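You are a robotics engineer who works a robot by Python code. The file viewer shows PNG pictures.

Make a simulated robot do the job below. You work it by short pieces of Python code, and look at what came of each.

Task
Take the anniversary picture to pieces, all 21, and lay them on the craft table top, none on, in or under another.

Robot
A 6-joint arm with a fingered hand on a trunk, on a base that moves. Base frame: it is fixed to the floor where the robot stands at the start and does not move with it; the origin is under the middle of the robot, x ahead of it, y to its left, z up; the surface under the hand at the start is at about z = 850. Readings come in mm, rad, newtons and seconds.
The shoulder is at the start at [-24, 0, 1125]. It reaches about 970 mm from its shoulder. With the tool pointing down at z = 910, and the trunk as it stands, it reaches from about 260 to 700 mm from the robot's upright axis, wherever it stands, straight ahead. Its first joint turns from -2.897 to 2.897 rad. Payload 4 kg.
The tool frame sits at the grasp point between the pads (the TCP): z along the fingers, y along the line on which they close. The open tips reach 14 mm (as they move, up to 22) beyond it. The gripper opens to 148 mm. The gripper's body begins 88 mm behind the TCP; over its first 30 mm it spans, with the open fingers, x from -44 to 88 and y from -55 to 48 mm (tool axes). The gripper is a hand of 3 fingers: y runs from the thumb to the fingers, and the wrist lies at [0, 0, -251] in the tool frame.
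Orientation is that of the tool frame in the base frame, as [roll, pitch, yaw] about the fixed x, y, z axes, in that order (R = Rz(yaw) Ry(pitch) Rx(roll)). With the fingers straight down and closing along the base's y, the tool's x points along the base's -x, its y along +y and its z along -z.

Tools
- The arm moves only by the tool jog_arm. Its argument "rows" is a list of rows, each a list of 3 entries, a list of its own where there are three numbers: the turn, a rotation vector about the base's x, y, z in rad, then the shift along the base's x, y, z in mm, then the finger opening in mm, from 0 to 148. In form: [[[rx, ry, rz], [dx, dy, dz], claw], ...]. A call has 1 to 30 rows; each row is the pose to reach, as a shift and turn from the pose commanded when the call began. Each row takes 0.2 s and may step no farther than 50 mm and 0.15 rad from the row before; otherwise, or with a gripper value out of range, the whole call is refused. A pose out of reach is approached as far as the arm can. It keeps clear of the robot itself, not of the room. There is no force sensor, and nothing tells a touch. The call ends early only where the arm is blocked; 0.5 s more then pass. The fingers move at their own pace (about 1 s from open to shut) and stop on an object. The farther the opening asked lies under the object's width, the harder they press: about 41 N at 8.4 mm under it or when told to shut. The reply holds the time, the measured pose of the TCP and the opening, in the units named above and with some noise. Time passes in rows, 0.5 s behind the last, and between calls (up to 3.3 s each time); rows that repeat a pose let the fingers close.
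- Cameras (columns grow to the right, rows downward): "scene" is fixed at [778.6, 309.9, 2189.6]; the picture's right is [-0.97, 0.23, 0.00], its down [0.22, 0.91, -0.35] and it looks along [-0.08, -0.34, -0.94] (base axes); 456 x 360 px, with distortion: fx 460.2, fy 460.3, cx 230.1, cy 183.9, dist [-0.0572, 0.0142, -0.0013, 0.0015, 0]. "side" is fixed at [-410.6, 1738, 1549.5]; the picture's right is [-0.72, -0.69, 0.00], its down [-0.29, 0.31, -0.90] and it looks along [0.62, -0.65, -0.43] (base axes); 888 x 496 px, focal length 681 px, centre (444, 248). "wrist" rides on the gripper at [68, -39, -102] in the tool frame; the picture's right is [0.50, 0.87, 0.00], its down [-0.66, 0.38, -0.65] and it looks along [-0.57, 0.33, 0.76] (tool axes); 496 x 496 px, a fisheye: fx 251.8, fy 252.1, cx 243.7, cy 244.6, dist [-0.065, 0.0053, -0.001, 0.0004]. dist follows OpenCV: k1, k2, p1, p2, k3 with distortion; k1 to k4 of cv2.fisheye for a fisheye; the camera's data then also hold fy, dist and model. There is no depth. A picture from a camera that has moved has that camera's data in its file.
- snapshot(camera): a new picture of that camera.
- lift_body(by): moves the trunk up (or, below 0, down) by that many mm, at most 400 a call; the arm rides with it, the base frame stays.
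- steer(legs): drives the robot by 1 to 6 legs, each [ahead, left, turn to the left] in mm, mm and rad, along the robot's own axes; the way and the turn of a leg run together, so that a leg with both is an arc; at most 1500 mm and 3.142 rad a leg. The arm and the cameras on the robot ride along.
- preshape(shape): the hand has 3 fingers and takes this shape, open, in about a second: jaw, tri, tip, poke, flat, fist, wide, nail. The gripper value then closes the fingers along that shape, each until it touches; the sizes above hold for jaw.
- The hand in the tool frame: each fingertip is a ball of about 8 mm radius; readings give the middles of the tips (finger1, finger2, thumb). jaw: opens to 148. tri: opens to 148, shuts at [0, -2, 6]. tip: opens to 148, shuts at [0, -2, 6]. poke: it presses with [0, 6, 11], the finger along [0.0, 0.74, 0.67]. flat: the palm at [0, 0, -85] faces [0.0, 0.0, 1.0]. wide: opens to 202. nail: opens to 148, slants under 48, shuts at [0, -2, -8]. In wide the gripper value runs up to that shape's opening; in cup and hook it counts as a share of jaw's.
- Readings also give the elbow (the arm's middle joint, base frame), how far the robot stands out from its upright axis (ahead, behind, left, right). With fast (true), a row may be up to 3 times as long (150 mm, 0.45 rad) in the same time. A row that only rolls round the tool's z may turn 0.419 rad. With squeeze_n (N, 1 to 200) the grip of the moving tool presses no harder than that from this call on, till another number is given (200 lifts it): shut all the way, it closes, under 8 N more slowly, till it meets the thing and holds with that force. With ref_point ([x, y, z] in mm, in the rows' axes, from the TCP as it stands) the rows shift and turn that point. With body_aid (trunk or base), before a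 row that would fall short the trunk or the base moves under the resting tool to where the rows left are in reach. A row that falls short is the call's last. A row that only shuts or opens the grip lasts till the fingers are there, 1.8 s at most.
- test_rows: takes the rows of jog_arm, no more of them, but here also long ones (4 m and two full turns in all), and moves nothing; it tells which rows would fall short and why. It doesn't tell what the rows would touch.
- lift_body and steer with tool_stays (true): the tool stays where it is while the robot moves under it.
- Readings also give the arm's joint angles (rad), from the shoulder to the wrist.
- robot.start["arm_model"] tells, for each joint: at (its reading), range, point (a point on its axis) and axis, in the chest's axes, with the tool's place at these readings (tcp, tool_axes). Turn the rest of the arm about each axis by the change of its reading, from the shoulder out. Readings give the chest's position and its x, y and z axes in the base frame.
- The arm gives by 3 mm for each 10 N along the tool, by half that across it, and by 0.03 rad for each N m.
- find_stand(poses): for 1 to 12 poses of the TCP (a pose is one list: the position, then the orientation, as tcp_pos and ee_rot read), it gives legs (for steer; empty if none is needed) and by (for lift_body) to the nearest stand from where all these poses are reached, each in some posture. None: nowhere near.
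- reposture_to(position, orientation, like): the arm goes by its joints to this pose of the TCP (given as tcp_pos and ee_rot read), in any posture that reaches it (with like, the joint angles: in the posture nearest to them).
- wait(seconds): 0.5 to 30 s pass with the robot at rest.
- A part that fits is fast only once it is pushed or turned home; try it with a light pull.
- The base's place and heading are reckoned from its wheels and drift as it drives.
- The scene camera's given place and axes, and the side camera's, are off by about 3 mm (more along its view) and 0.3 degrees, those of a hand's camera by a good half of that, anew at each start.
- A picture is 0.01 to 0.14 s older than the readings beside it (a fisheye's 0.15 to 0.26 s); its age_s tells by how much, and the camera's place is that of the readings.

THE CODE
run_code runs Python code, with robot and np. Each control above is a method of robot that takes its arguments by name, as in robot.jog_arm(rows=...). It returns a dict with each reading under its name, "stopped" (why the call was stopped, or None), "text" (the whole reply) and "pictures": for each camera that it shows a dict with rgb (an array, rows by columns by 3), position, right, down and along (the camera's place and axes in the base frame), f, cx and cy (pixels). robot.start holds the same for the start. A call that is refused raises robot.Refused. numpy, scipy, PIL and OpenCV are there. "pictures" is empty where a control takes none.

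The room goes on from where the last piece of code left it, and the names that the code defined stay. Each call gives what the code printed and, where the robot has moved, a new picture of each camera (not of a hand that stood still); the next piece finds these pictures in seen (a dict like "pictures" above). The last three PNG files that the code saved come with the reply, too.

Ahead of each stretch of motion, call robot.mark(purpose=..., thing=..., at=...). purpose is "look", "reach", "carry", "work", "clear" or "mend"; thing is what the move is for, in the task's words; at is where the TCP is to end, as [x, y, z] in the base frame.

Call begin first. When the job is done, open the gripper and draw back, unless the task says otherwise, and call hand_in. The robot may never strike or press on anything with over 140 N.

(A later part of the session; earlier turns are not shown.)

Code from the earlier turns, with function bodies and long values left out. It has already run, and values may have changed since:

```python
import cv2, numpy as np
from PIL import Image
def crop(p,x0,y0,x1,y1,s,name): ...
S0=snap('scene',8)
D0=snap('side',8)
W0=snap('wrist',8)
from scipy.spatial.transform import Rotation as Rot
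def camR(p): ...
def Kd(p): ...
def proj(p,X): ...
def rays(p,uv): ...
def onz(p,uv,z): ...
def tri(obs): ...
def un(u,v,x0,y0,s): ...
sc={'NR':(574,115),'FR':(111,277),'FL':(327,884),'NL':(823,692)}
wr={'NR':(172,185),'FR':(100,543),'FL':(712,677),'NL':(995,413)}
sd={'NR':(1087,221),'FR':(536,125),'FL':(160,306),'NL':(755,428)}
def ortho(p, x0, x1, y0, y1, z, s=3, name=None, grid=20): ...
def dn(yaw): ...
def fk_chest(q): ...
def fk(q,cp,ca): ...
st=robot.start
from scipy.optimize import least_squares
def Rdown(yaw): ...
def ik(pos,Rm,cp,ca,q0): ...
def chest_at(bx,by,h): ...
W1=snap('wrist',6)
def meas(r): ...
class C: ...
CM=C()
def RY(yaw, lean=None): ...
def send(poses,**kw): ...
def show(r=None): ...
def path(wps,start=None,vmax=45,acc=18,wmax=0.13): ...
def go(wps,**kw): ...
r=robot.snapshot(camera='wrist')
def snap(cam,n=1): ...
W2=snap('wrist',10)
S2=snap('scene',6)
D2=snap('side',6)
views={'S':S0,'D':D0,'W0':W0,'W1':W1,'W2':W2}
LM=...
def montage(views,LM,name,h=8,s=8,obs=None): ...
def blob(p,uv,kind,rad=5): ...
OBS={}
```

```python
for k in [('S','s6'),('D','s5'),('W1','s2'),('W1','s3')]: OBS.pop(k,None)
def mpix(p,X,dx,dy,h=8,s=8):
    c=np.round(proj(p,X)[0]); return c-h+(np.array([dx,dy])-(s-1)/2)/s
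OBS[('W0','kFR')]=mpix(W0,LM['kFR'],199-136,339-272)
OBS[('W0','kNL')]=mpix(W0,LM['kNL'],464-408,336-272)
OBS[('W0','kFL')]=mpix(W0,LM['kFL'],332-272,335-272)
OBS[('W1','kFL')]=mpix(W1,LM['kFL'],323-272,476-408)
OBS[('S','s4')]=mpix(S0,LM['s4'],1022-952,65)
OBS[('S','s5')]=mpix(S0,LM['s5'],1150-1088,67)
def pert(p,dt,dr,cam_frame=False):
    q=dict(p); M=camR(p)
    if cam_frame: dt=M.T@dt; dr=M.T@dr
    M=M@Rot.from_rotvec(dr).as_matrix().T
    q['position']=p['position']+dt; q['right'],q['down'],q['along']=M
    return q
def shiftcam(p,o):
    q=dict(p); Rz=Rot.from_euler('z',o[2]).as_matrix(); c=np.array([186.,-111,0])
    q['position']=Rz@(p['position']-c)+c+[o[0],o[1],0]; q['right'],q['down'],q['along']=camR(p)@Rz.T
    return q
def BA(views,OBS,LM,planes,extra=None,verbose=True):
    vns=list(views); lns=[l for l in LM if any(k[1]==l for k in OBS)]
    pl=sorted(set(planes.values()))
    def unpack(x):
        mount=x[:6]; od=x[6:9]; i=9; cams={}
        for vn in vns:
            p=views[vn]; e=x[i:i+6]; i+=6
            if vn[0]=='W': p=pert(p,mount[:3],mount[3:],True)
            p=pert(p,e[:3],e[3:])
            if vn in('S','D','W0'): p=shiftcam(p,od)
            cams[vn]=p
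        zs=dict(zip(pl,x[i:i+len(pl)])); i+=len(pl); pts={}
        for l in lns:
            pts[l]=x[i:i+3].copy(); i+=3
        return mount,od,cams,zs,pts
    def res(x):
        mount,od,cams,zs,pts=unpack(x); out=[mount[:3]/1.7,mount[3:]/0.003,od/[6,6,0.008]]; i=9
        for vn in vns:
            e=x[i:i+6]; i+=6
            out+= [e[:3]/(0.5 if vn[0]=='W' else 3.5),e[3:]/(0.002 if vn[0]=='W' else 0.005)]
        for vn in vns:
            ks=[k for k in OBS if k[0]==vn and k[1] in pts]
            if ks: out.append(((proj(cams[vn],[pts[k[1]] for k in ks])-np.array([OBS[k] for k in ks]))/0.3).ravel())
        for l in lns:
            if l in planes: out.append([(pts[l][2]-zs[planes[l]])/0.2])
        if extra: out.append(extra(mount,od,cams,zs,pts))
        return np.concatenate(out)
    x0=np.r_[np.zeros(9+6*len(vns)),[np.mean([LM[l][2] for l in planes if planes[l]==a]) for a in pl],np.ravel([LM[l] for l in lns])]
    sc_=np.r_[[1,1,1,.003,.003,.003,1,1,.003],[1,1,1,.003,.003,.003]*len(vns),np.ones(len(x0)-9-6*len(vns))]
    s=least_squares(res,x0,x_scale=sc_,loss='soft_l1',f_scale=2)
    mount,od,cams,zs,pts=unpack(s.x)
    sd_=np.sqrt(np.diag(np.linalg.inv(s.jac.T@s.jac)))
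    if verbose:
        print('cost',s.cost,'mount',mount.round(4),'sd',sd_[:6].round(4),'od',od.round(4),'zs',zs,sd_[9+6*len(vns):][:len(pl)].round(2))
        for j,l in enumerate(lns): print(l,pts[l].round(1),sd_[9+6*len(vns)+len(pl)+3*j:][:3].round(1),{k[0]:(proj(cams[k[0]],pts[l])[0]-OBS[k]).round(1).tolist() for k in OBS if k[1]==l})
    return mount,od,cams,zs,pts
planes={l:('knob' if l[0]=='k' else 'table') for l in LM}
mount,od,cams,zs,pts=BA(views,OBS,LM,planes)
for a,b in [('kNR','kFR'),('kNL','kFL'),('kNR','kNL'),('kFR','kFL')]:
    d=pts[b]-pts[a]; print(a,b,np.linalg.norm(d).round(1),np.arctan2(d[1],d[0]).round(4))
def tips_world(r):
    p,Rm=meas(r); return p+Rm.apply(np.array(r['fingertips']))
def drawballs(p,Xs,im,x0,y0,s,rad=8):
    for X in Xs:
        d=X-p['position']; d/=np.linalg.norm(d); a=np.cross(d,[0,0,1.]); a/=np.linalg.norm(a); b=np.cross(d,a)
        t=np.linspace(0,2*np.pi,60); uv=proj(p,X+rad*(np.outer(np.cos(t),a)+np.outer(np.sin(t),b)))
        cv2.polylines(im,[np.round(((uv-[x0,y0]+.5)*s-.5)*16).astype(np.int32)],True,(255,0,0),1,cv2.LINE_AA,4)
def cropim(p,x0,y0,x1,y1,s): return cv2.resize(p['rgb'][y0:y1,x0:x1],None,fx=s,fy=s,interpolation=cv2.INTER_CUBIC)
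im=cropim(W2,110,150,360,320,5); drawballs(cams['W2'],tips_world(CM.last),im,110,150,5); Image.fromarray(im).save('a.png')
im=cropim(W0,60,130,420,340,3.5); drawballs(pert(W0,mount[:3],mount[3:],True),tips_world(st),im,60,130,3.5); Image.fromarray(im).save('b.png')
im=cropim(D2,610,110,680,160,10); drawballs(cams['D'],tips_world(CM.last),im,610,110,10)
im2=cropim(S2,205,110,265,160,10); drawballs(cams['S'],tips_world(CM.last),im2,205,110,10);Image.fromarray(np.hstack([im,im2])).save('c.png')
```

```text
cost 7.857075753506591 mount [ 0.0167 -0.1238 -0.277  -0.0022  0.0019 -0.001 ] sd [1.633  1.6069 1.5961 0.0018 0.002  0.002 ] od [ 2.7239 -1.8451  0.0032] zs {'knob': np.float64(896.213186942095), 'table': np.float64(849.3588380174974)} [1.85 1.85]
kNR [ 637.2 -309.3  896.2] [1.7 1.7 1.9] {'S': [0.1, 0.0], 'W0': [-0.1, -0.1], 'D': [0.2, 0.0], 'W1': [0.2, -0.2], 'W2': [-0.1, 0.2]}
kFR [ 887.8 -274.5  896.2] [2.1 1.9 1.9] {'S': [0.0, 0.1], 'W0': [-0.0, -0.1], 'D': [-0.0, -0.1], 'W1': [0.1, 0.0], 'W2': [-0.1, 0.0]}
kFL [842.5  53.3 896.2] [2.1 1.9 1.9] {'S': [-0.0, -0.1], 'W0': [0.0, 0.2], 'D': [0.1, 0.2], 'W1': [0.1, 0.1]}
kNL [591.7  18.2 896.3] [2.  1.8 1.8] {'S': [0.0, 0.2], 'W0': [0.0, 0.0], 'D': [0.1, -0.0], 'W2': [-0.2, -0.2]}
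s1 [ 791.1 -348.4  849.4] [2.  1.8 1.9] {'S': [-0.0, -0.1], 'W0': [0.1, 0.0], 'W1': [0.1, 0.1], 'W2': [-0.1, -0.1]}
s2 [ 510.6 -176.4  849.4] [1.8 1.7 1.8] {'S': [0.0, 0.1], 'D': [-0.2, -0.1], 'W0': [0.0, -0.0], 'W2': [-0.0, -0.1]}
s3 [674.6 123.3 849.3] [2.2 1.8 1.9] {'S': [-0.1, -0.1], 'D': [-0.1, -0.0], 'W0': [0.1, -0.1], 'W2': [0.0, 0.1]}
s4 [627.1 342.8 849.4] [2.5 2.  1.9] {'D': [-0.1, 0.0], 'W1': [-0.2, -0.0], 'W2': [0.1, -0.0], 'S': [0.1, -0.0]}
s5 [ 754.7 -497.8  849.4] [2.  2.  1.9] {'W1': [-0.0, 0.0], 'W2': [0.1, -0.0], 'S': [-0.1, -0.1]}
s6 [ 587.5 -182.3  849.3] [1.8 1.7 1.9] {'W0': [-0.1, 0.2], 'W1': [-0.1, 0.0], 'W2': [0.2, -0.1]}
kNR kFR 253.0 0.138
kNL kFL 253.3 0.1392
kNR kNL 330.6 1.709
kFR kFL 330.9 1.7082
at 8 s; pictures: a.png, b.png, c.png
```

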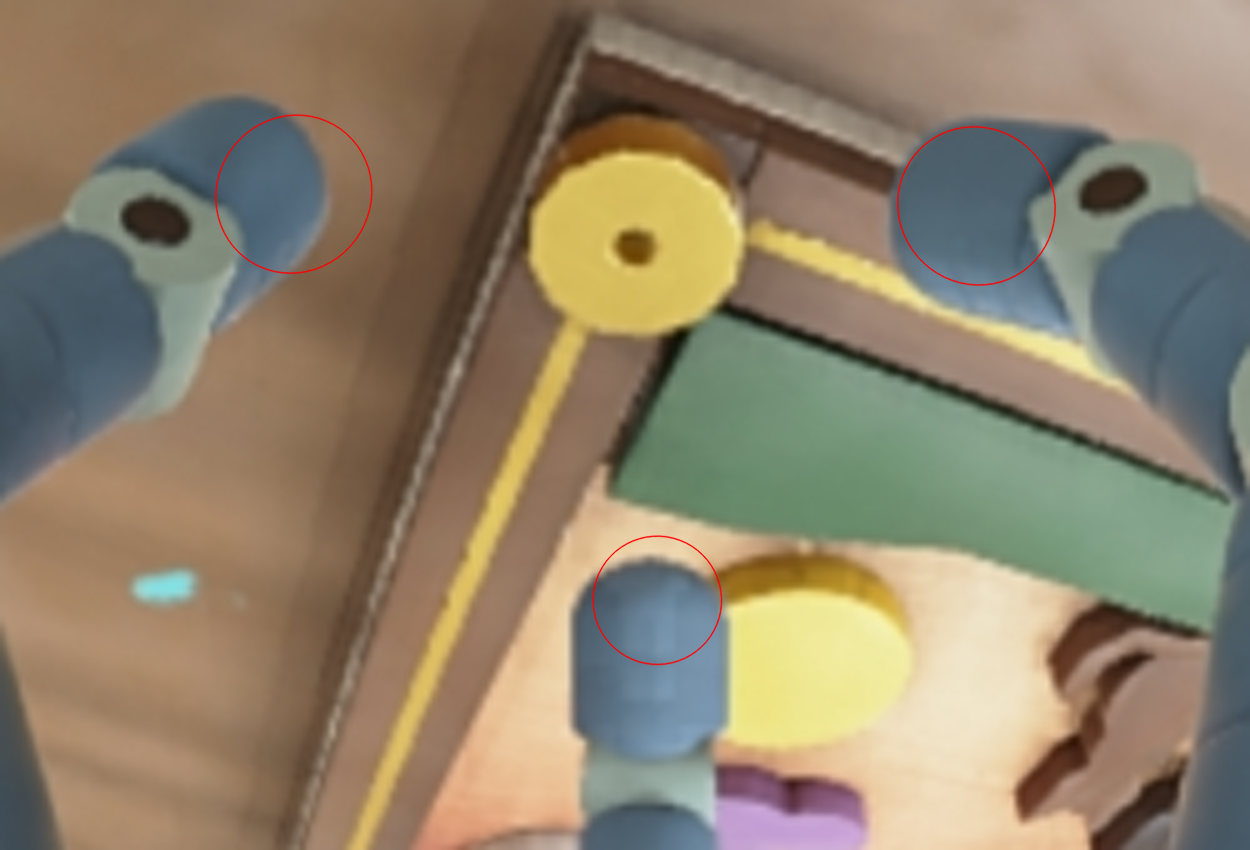

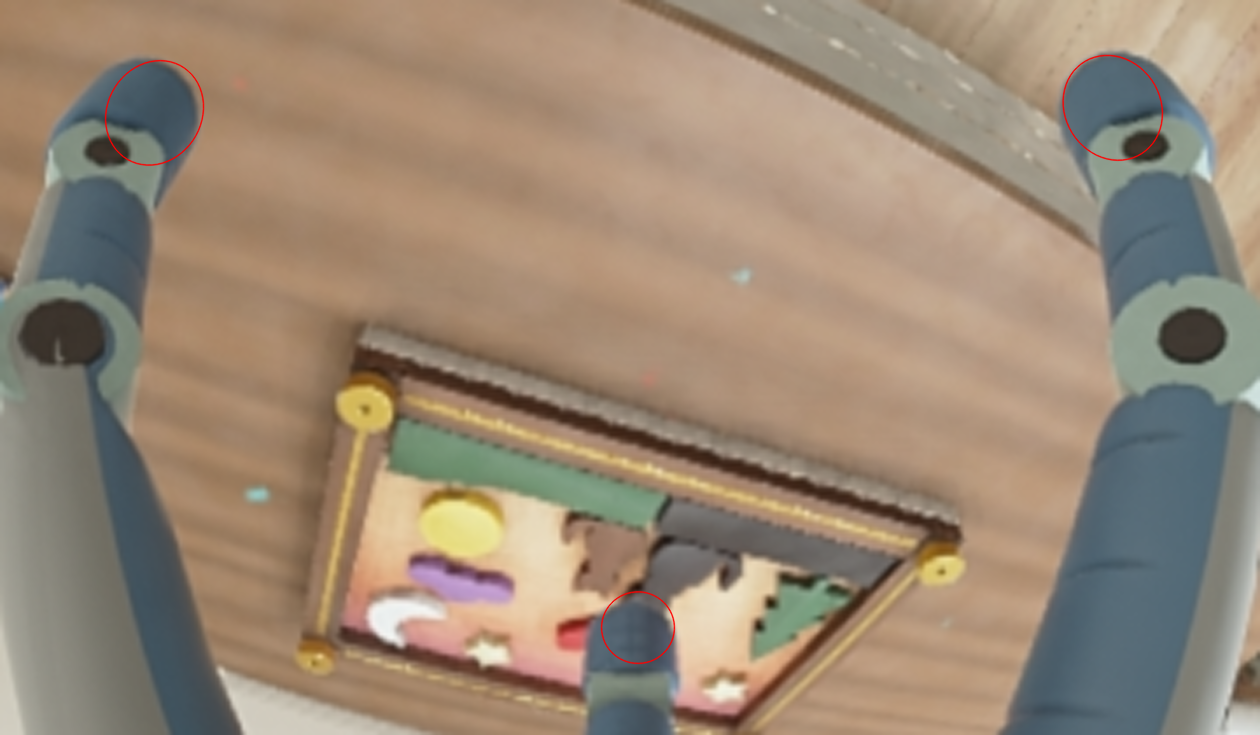

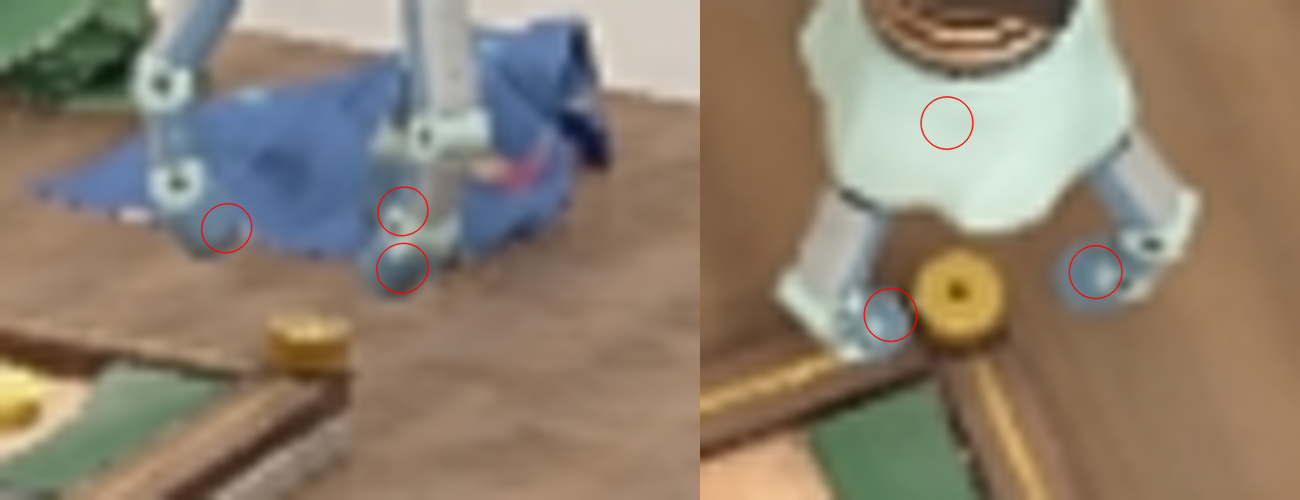

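```python
ZT=zs['table']; ZK=zs['knob']
c2=cams['W2']
def zonline(p,uv,xy):
    d=rays(p,uv)[0]; t=((np.array(xy)-p['position'][:2])@d[:2])/(d[:2]@d[:2]); X=p['position']+t*d
    return X[2].round(1), np.linalg.norm(X[:2]-xy).round(1)
cb=onz(c2,[un(345,130,195,140,10)],ZT)[0]; print('corner',cb)
print('board top',zonline(c2,[un(328,200,195,140,10)],cb[:2]),'bar top',zonline(c2,[un(305,275,195,140,10)],cb[:2]))
ke=onz(c2,[un(405,400,195,140,10)],ZK)[0]; print('knob r',np.linalg.norm(ke[:2]-pts['kNR'][:2]),'knob bottom',zonline(c2,[un(425,325,195,140,10)],ke[:2]))
print([np.linalg.norm(onz(c2,[un(*a,195,140,10)],ZK)[0][:2]-pts['kNR'][:2]).round(1) for a in [(208,590),(640,580),(420,773),(378,594),(465,594)]])
# board frame: u = picture up (away from robot), v = to the left
BO=np.mean([pts[k][:2] for k in ['kNR','kFR','kFL','kNL']],0); BA_=0.1383
print(BO)
def b2w(u,v,z=0): 
    c,s=np.cos(BA_),np.sin(BA_); return np.array([BO[0]+c*u-s*v,BO[1]+s*u+c*v,z+0*u]).T
def w2b(X):
    X=np.array(X,float); c,s=np.cos(BA_),np.sin(BA_); d=X[...,:2]-BO; return np.stack([c*d[...,0]+s*d[...,1],-s*d[...,0]+c*d[...,1]],-1)
def orthob(p,u0,u1,v0,v1,z,s=3,name=None,grid=20):
    H=int((u1-u0)*s); W=int((v1-v0)*s)
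    us=u1-(np.arange(H)+.5)/s; vs=v1-(np.arange(W)+.5)/s
    V,U=np.meshgrid(vs,us)
    uv=proj(p,b2w(U.ravel(),V.ravel(),z)).astype(np.float32)
    im=cv2.remap(p['rgb'],uv[:,0].reshape(H,W),uv[:,1].reshape(H,W),cv2.INTER_CUBIC)
    if grid:
        for x in np.arange(np.ceil(u0/grid)*grid,u1,grid):
            r=int((u1-x)*s); cv2.putText(im,str(int(x)),(2,r+4),0,0.4,(0,0,255),1)
            for y in np.arange(np.ceil(v0/grid)*grid,v1,grid):
                cv2.drawMarker(im,(int((v1-y)*s),r),(0,255,255),cv2.MARKER_CROSS,5,1)
        for y in np.arange(np.ceil(v0/grid)*grid,v1,grid):
            cv2.putText(im,str(int(y)),(int((v1-y)*s)-14,12),0,0.4,(0,0,255),1)
    if name: Image.fromarray(im).save(name)
    return im
orthob(cams['S'],-155,155,-195,195,878,3.4,'a.png')
orthob(cams['W2'],-155,155,-195,195,880,3.4,'b.png');
```

```text
corner [ 627.28943692 -322.93964086  849.35883802]
board top (np.float64(864.9), np.float64(0.4)) bar top (np.float64(879.4), np.float64(1.1))
knob r 14.272691568042873 knob bottom (np.float64(884.7), np.float64(1.0))
[np.float64(13.7), np.float64(14.3), np.float64(13.9), np.float64(2.7), np.float64(3.0)]
[ 739.80575044 -128.08938357]
at 8 s; pictures: a.png, b.png
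```

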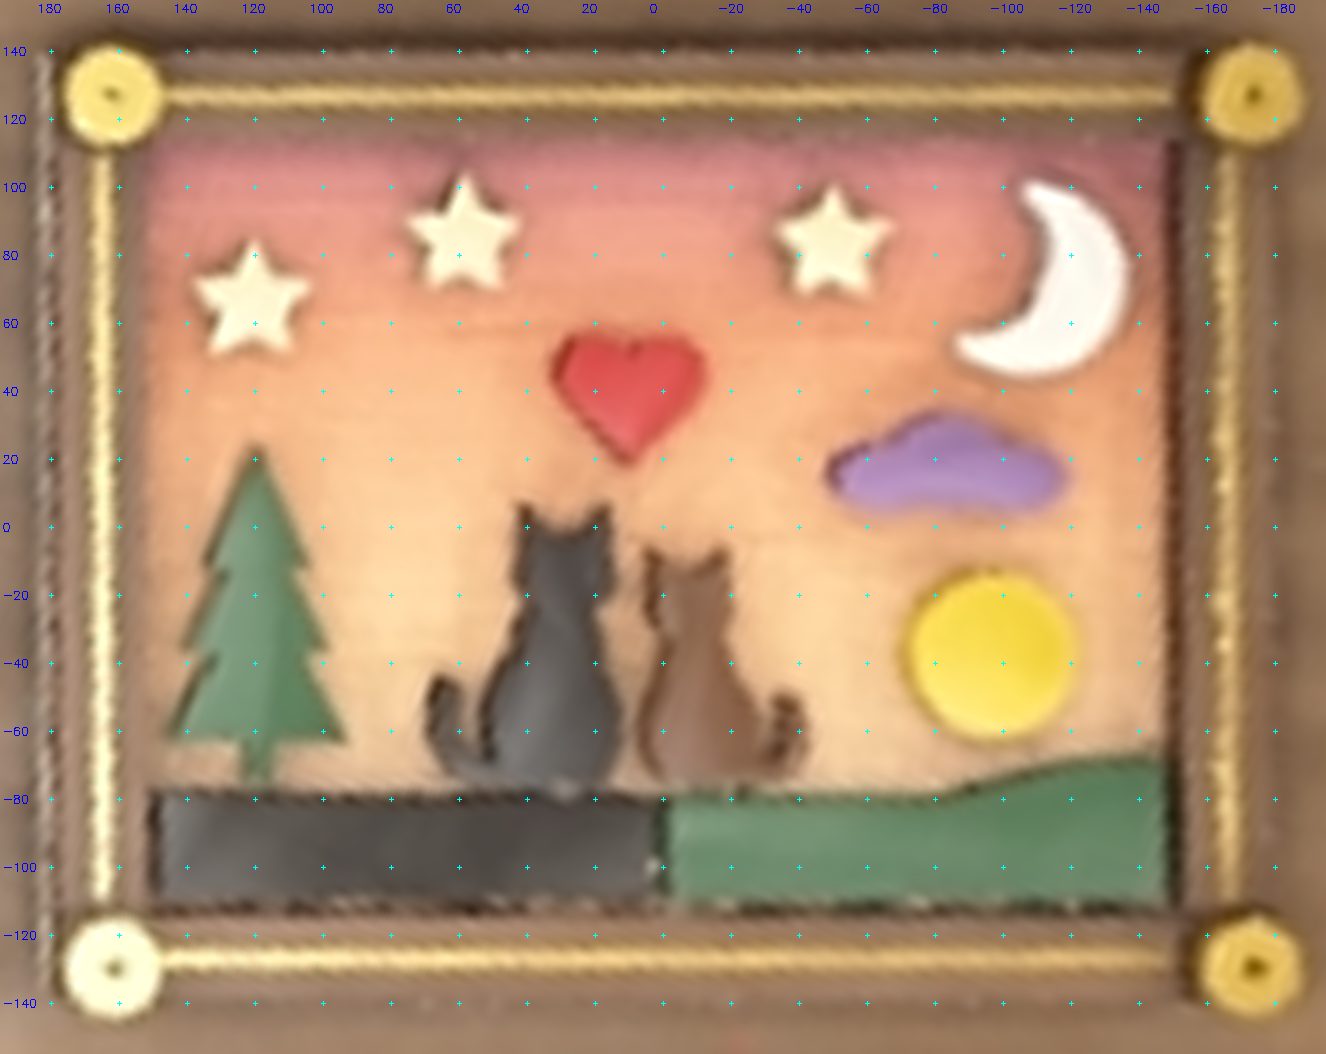

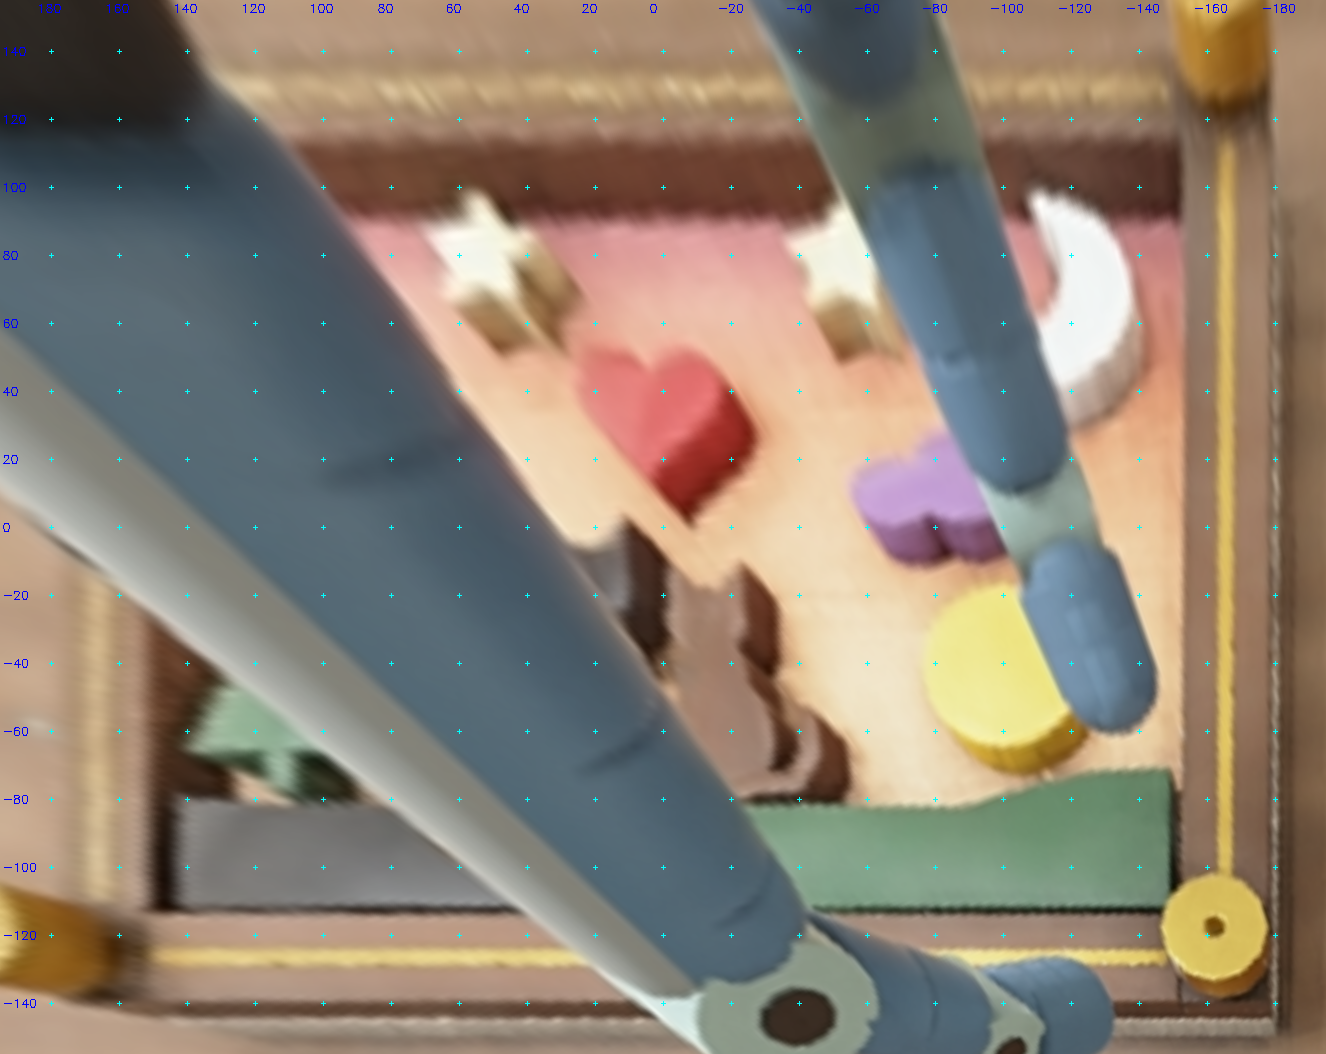

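```python
k=pts['kNR']
robot.mark(purpose='reach',thing='near right corner knob',at=[k[0],k[1],897.3])
r=go([dict(p=[k[0],k[1],915],g=46,v=14,b=8),dict(p=[k[0],k[1],897.3],v=10)])
show()
W3=snap('wrist',2); R3=r
c3=pert(W3,mount[:3],mount[3:],True)
im=cropim(W3,140,150,340,330,5); drawballs(c3,tips_world(r),im,140,150,5)
def drawpts(p,Xs,im,x0,y0,s,col=(255,0,0),closed=True):
    uv=proj(p,Xs); cv2.polylines(im,[np.round(((uv-[x0,y0]+.5)*s-.5)*16).astype(np.int32)],closed,col,1,cv2.LINE_AA,4)
def circ(c,r_,z): t=np.linspace(0,2*np.pi,40); return np.c_[c[0]+r_*np.cos(t),c[1]+r_*np.sin(t),np.full(40,z)]
drawpts(c3,circ(k,14,ZK),im,140,150,5); drawpts(c3,circ(k,3,ZK),im,140,150,5)
Image.fromarray(im).save('a.png')
```

```text
t 9.4 tcp [ 637.8 -310.3  896.9] err [ 0.6 -1.  -0.4] rot err [-0.001 -0.001  0.004] gap 45.9 tips [[27.4, 15.3, 6.2], [-26.6, 15.3, 5.9], [-0.3, -30.3, 5.9]] q [ 0.4   0.56  0.    1.77  0.08  0.69 -2.03] stop None
at 9 s; pictures: scene, wrist, side, a.png
```

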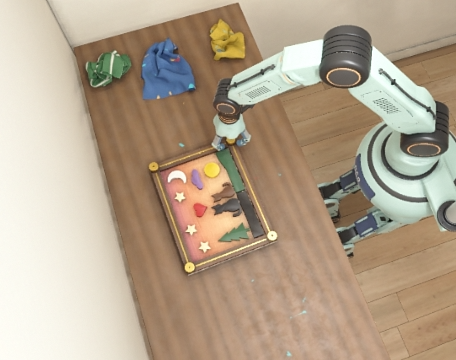

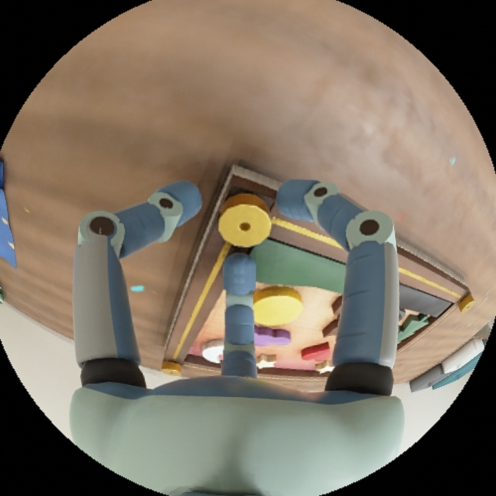

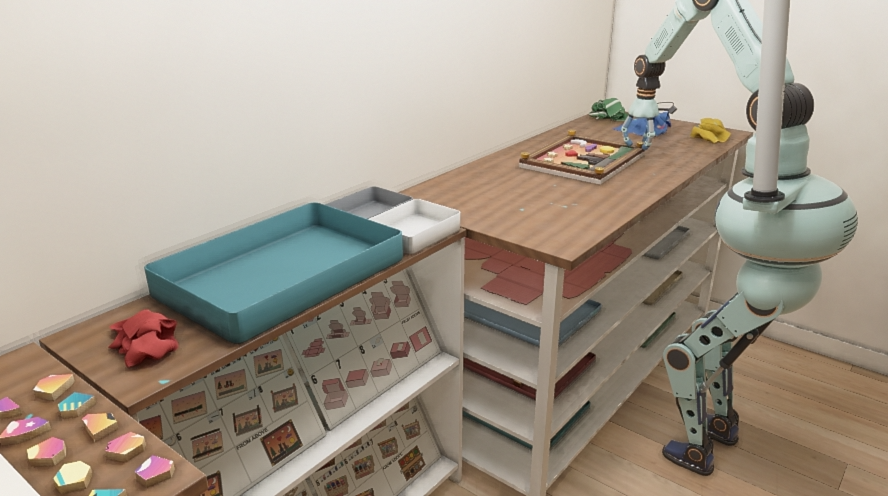

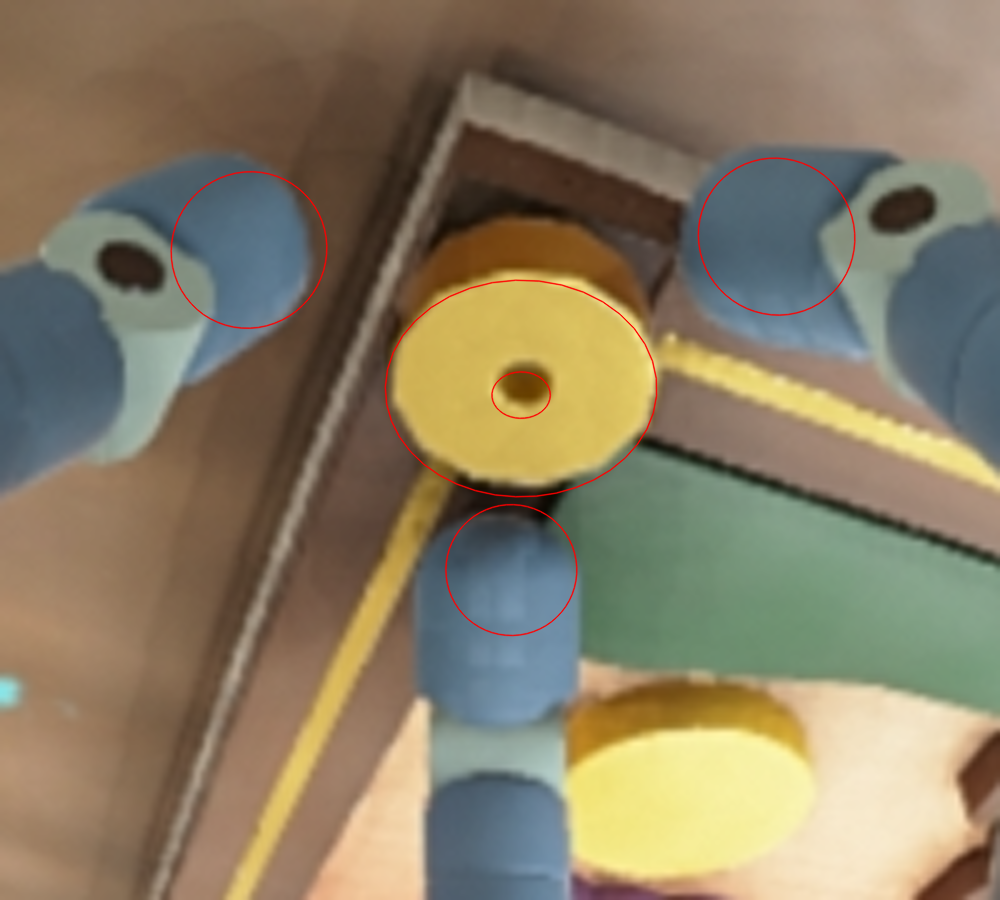

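```python
def grip(g=0,sq=None):
    kw={} if sq is None else dict(squeeze_n=sq)
    return send([(CM.p,CM.R,g)],**kw)
r=grip(10,30); show()
robot.mark(purpose='work',thing='pull the near right corner knob out',at=list(CM.p+[0,0,10]))
r=go([dict(p=CM.p+[0,0,10],v=3)]); show()
W4=snap('wrist',2); R4=r; D4=snap('side',4)
c4=pert(W4,mount[:3],mount[3:],True)
im=cropim(W4,140,130,340,310,5); drawballs(c4,tips_world(r),im,140,130,5)
drawpts(c4,b2w(np.array([-100,-140,-140.]),np.array([-179,-179,-100.]),ZT),im,140,130,5,closed=False)
Image.fromarray(im).save('a.png')
Image.fromarray(np.vstack([cropim(D0,580,125,680,175,10),cropim(D4,580,125,680,175,10)])).save('b.png')
```

```text
t 10.6 tcp [ 636.3 -310.4  894.7] err [-0.9 -1.1 -2.6] rot err [0.002 0.001 0.004] gap 26.6 tips [[17.8, 11.6, 4.4], [-14.2, 5.6, 3.8], [-0.1, -16.8, 4.2]] q [ 0.4   0.57  0.    1.77  0.08  0.69 -2.04] stop None
t 11.7 tcp [ 637.7 -309.9  903.7] err [ 0.5 -0.6 -3.6] rot err [-0.001 -0.001  0.004] gap 26.7 tips [[17.8, 11.6, 4.4], [-14.2, 5.6, 3.8], [0.4, -16.6, 4.3]] q [ 0.4   0.55  0.    1.76  0.08  0.7  -2.03] stop None
at 12 s; pictures: scene, wrist, side, a.png, b.png
```

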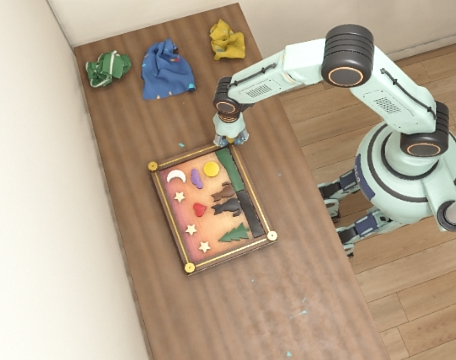

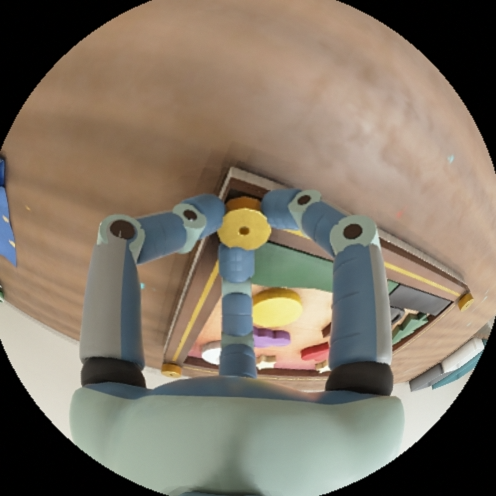

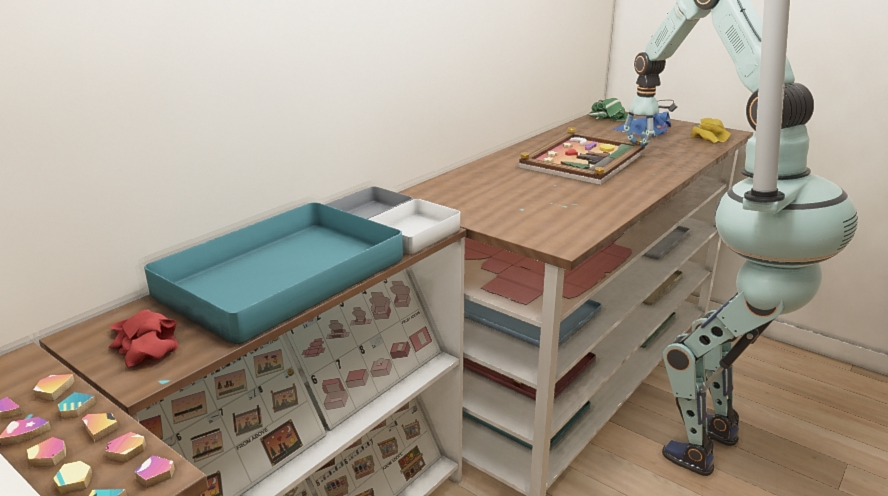

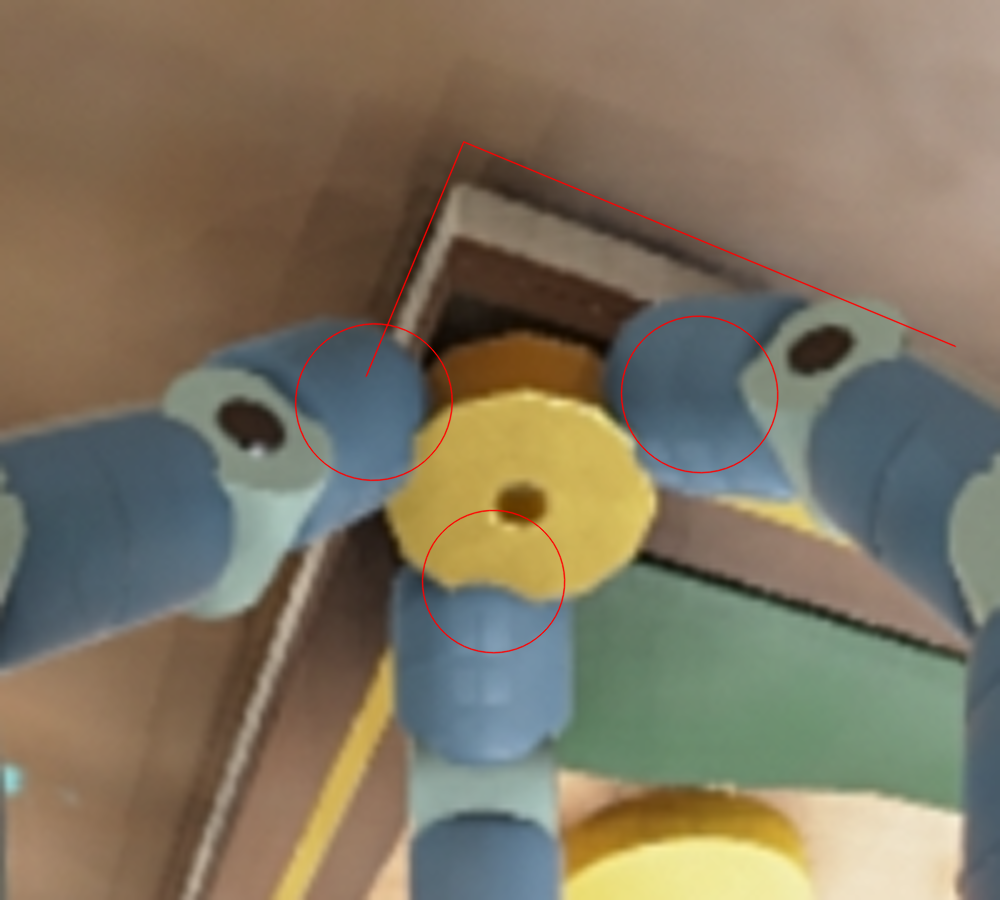

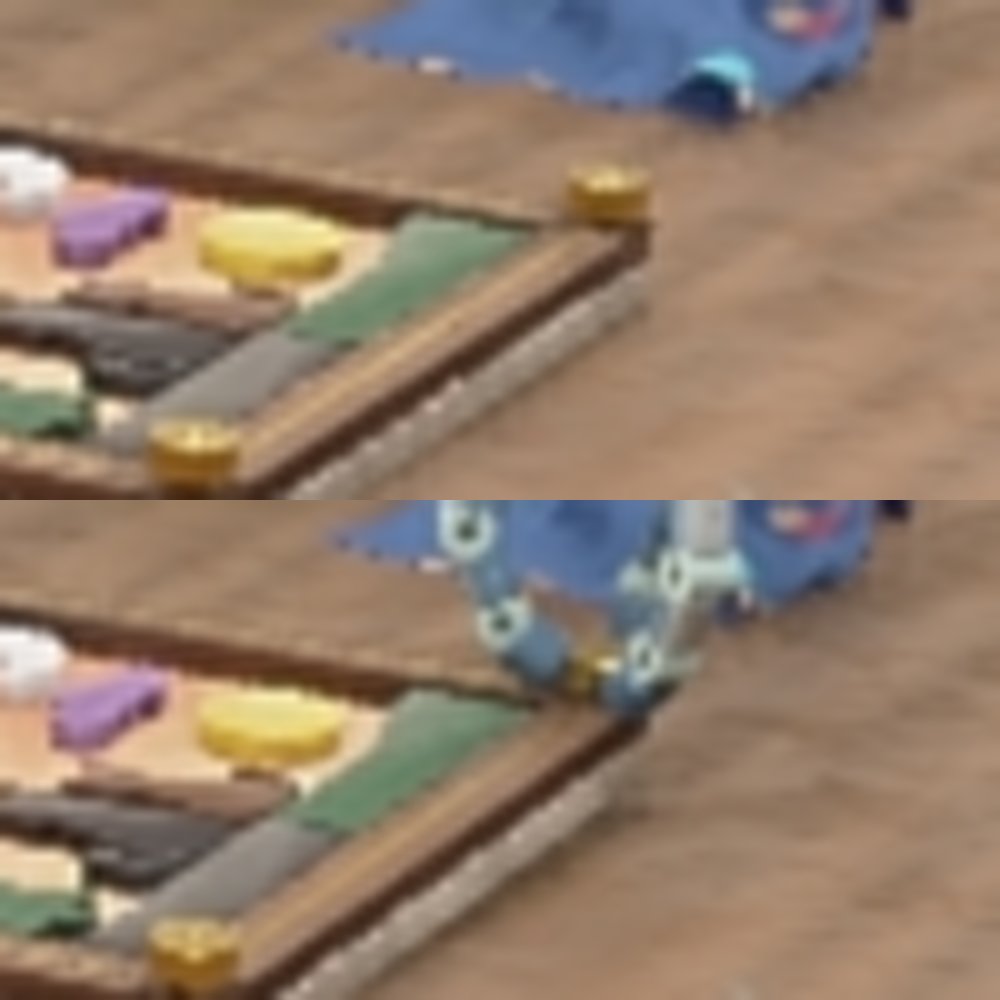

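```python
robot.mark(purpose='work',thing='twist the near right corner knob loose',at=list(CM.p+[0,0,-7]))
p=CM.p+[0,0,-7]
r=go([dict(p=p,v=4),dict(p=p,R=RY(0.35),v=30)]); show()
W5=snap('wrist',2); R5=r; D5=snap('side',4); S5=snap('scene',4)
c5=pert(W5,mount[:3],mount[3:],True)
im=cropim(W5,140,130,340,310,5); drawballs(c5,tips_world(r),im,140,130,5)
drawpts(c5,b2w(np.array([-100,-140,-140.]),np.array([-179,-179,-100.]),ZT),im,140,130,5,closed=False)
Image.fromarray(im).save('a.png')
Image.fromarray(np.vstack([cropim(D0,510,120,680,190,7),cropim(D5,510,120,680,190,7)])).save('b.png')
```

```text
t 13.6 tcp [ 637.2 -311.2  897.2] err [-0.  -1.9 -3.1] rot err [ 0.004  0.005 -0.001] gap 26.7 tips [[18.9, 9.6, 5.3], [-13.2, 6.1, 2.8], [0.4, -16.6, 4.3]] q [ 0.4   0.57  0.    1.76  0.08  0.7  -2.38] stop None
at 14 s; pictures: scene, wrist, side, a.png, b.png
```

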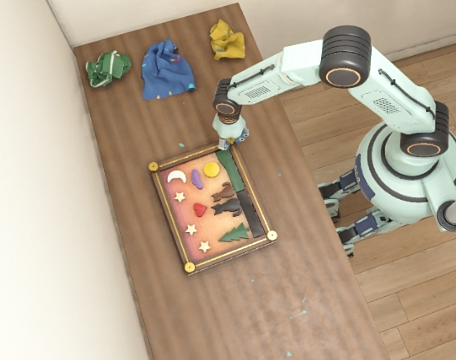

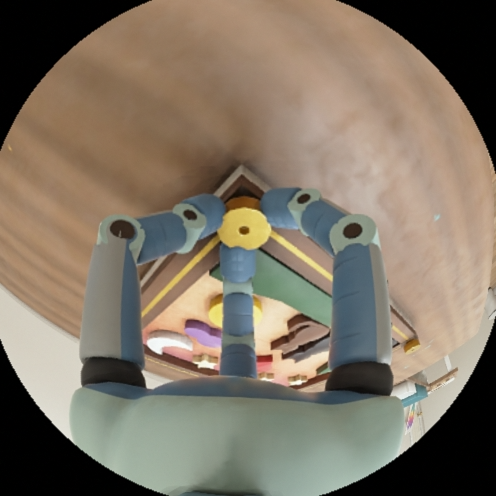

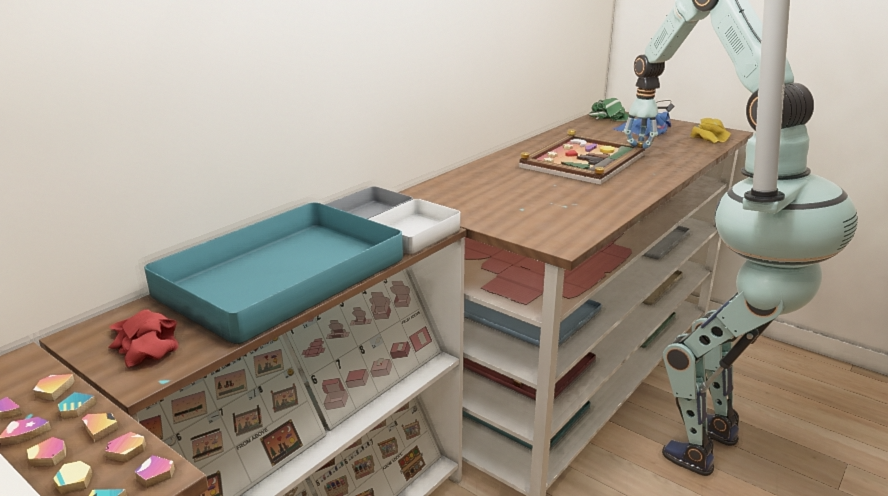

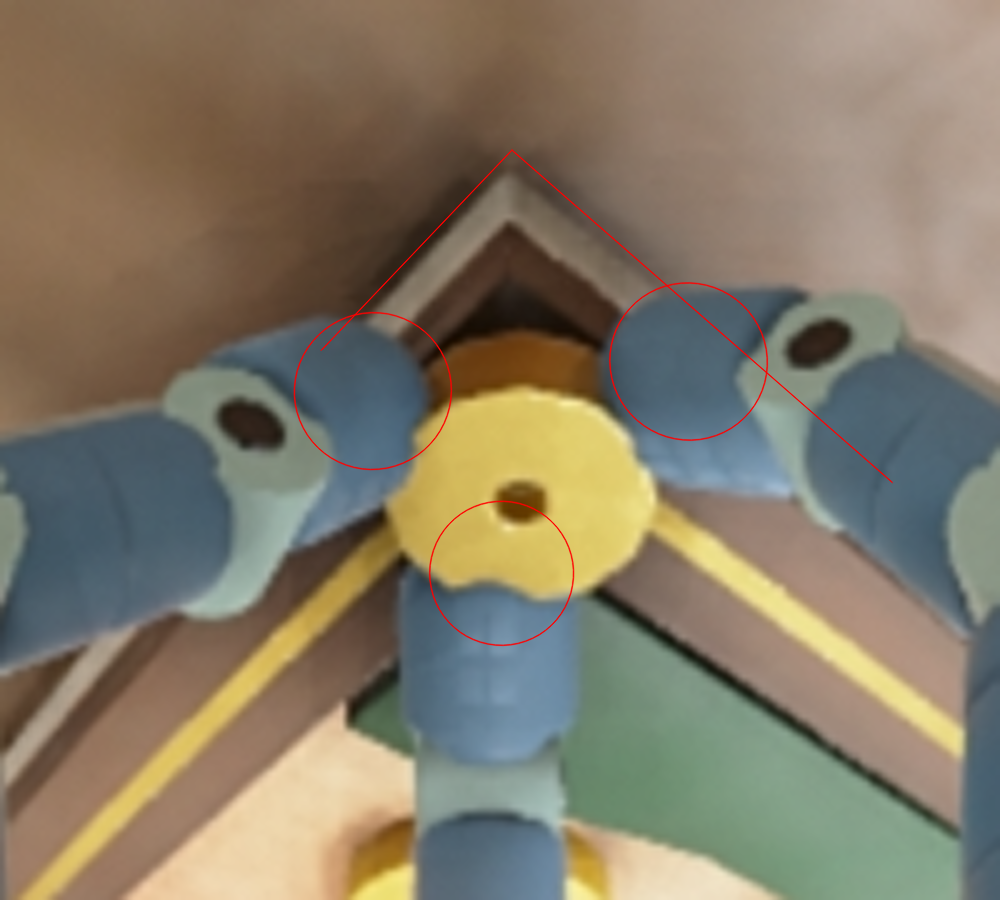

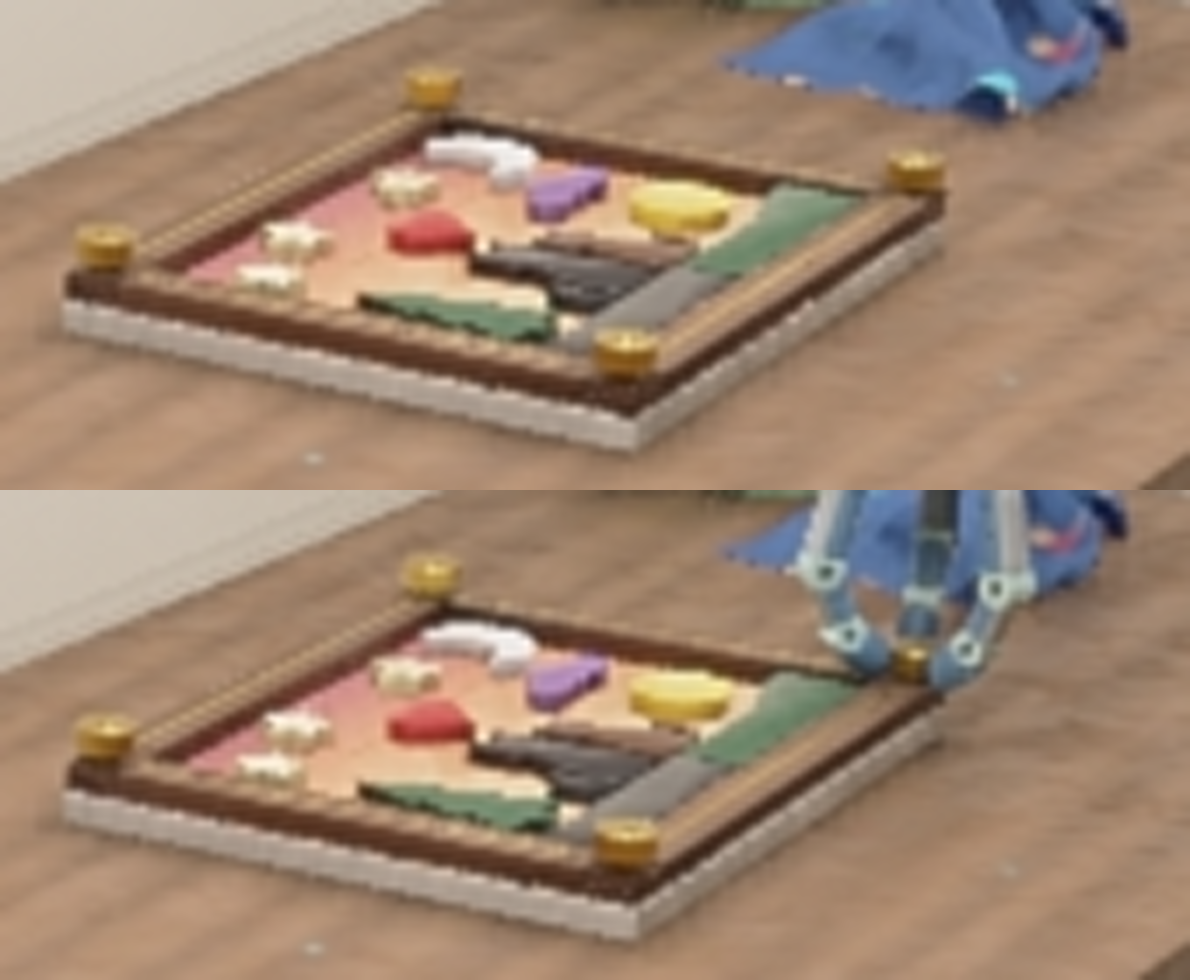

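```python
def stripe_pts(c,p,line,z,half=6):
    # line: list of board (u,v) points; returns pixel centres of the gold stripe across it
    im=p['rgb'].astype(np.float32); f=(im[...,0]+im[...,1])/2-im[...,2]
    out=[]
    line=np.array(line,float); t=line[-1]-line[0]; t/=np.linalg.norm(t); n=np.array([-t[1],t[0]])
    for q in line:
        s=np.linspace(-half,half,61); uv=proj(c,b2w(q[0]+s*n[0],q[1]+s*n[1],z)).astype(np.float32)
        g=cv2.remap(f,uv[:,0][None],uv[:,1][None],cv2.INTER_LINEAR)[0]
        if g.max()<75 or g.min()<5 or max(g[0],g[-1])>60: continue
        w=np.clip(g-(g.max()+np.median(g))/2,0,None); out.append((uv*w[:,None]).sum(0)/w.sum())
    return np.array(out)
def hole(p,uv,rad=6):
    im=p['rgb'].astype(np.float32)[...,1]; u,v=np.round(uv).astype(int); t=im[v-9:v+10,u-9:u+10]; yy,xx=np.mgrid[-9:10,-9:10]
    w=(t<(np.median(t)+t[np.hypot(xx,yy)<rad].min())/2+8)*(np.hypot(xx,yy)<8)
    return np.array([u+(w*xx).sum()/w.sum(),v+(w*yy).sum()/w.sum()])
def plane_n(c,uv):
    d=rays(c,uv); return np.linalg.svd(d)[2][-1]
for nm,W,h0,z in [('W2',W2,un(420,594,195,140,10),880),('W3',W3,un(523,384,140,150,5),880),('W4',W4,un(521,503,140,130,5),888),('W5',W5,un(521,501,140,130,5),882)]:
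    c=pert(W,mount[:3],mount[3:],True)
    A=stripe_pts(c,W,[(u,-165.4) for u in np.arange(-105,100,4)],z); B=stripe_pts(c,W,[(-126.6,v) for v in np.arange(-145,140,4)],z)
    d=np.cross(plane_n(c,A),plane_n(c,B)); d*=-np.sign(d[2]); d/=np.linalg.norm(d)
    h=hole(W,h0); dh=rays(c,h)[0]
    rho=np.linalg.norm(c['position'][:2]-pts['kNR'][:2])
    print(nm,len(A),len(B),h.round(2),'rho',rho.round(1),'knob above bar',(rho*(dh[2]/np.hypot(*dh[:2])-d[2]/np.hypot(*d[:2]))).round(2),'bar z',(c['position'][2]+rho*d[2]/np.hypot(*d[:2])).round(1))
Image.fromarray(np.hstack([cropim(W3,215,185,275,260,7),cropim(W4,215,185,275,260,7),cropim(W5,215,185,275,260,7)])).save('a.png')
crop(D0,250,350,310,425,16,'b.png')
```

```text
W2 51 33 [236.57 198.96] rho 83.2 knob above bar 15.73 bar z 880.4
W3 44 47 [244.61 226.42] rho 78.6 knob above bar 15.83 bar z 878.5
W4 44 31 [243.68 230.56] rho 77.9 knob above bar 16.05 bar z 889.5
W5 25 15 [243.71 229.97] rho 78.5 knob above bar 15.69 bar z 882.7
at 14 s; pictures: a.png, b.png
```

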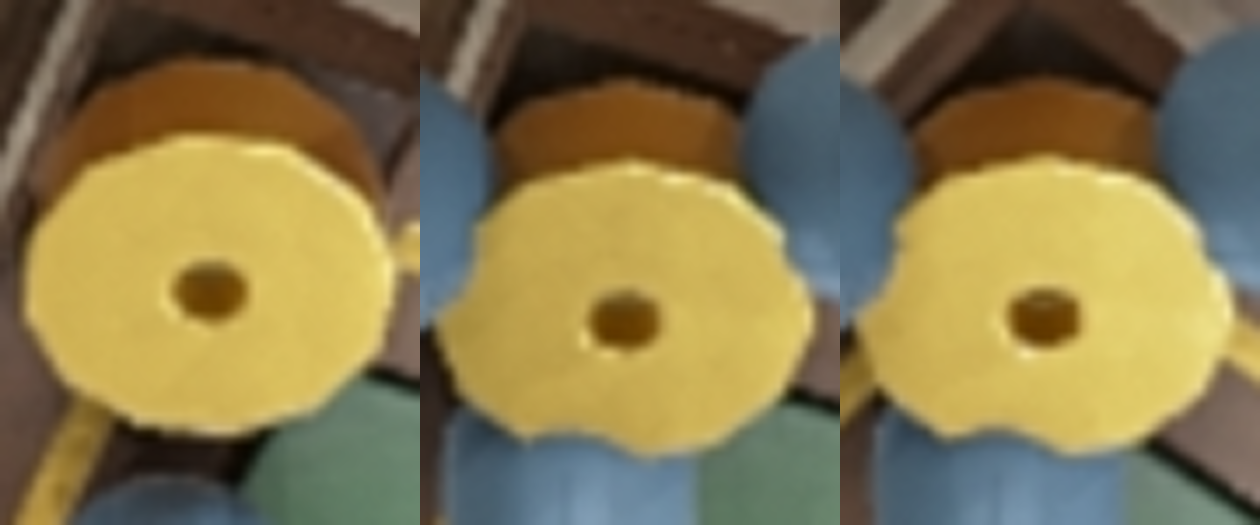

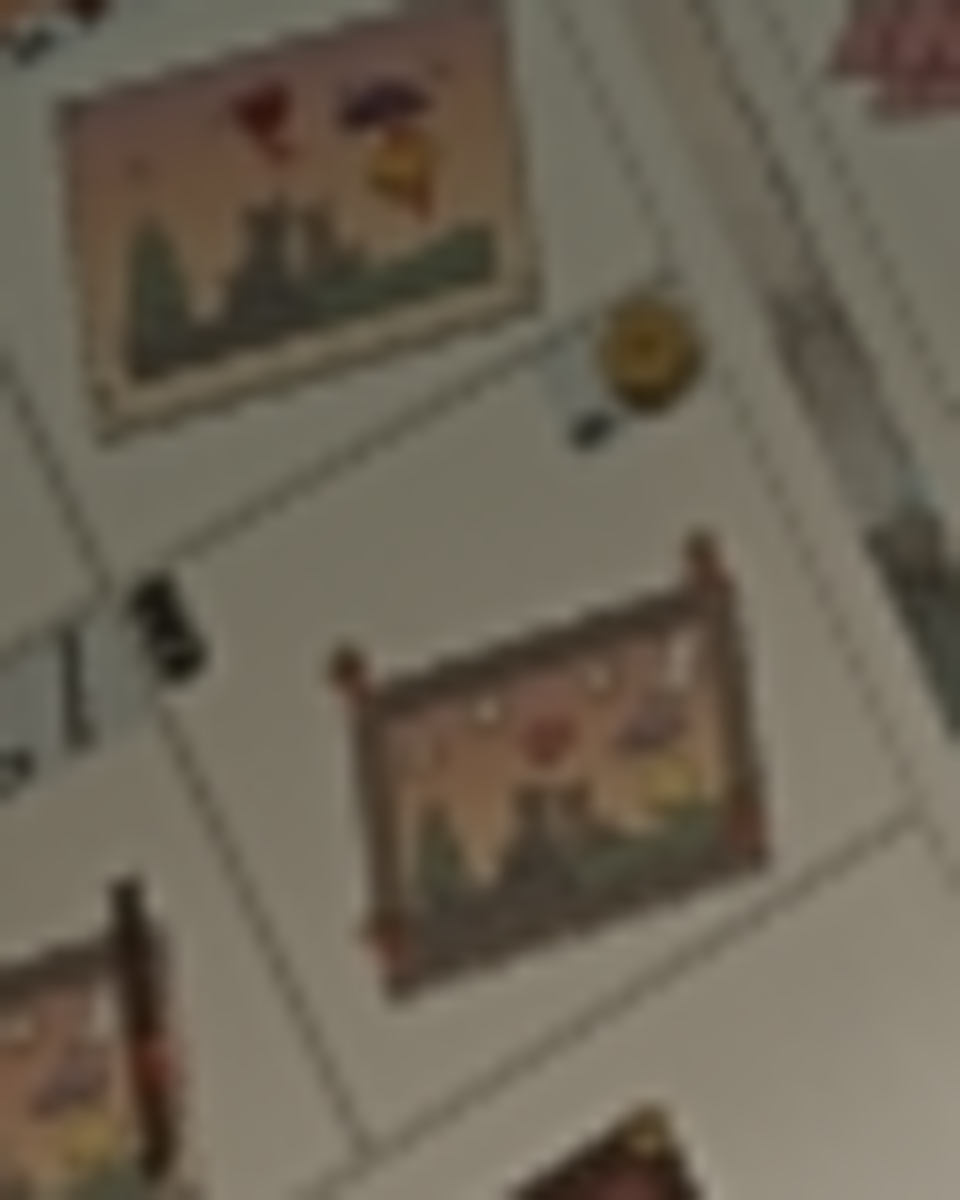

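```python
W5=snap('wrist',12)
def knobview(W,s=14):
    c=pert(W,mount[:3],mount[3:],True)
    h=hole(W,HH[id(W)]); rho=78.5; d=rays(c,h)[0]; X=c['position']+d*rho/np.hypot(*d[:2])
    im=ortho(c,X[0]-17,X[0]+17,X[1]-17,X[1]+17,X[2],s,grid=0)
    g=im.astype(np.float32).mean(2); m=np.median(g[120:360,120:360])
    return np.vstack([im,np.repeat(np.clip((g-m)*12+128,0,255).astype(np.uint8)[...,None],3,2)])
HH={id(W3):(244.6,226.4),id(W4):(243.7,230.5),id(W5):(243.7,230)}
Image.fromarray(np.hstack([knobview(W3),knobview(W4),knobview(W5)])).save('a.png')
```

```text
at 14 s; pictures: a.png
```

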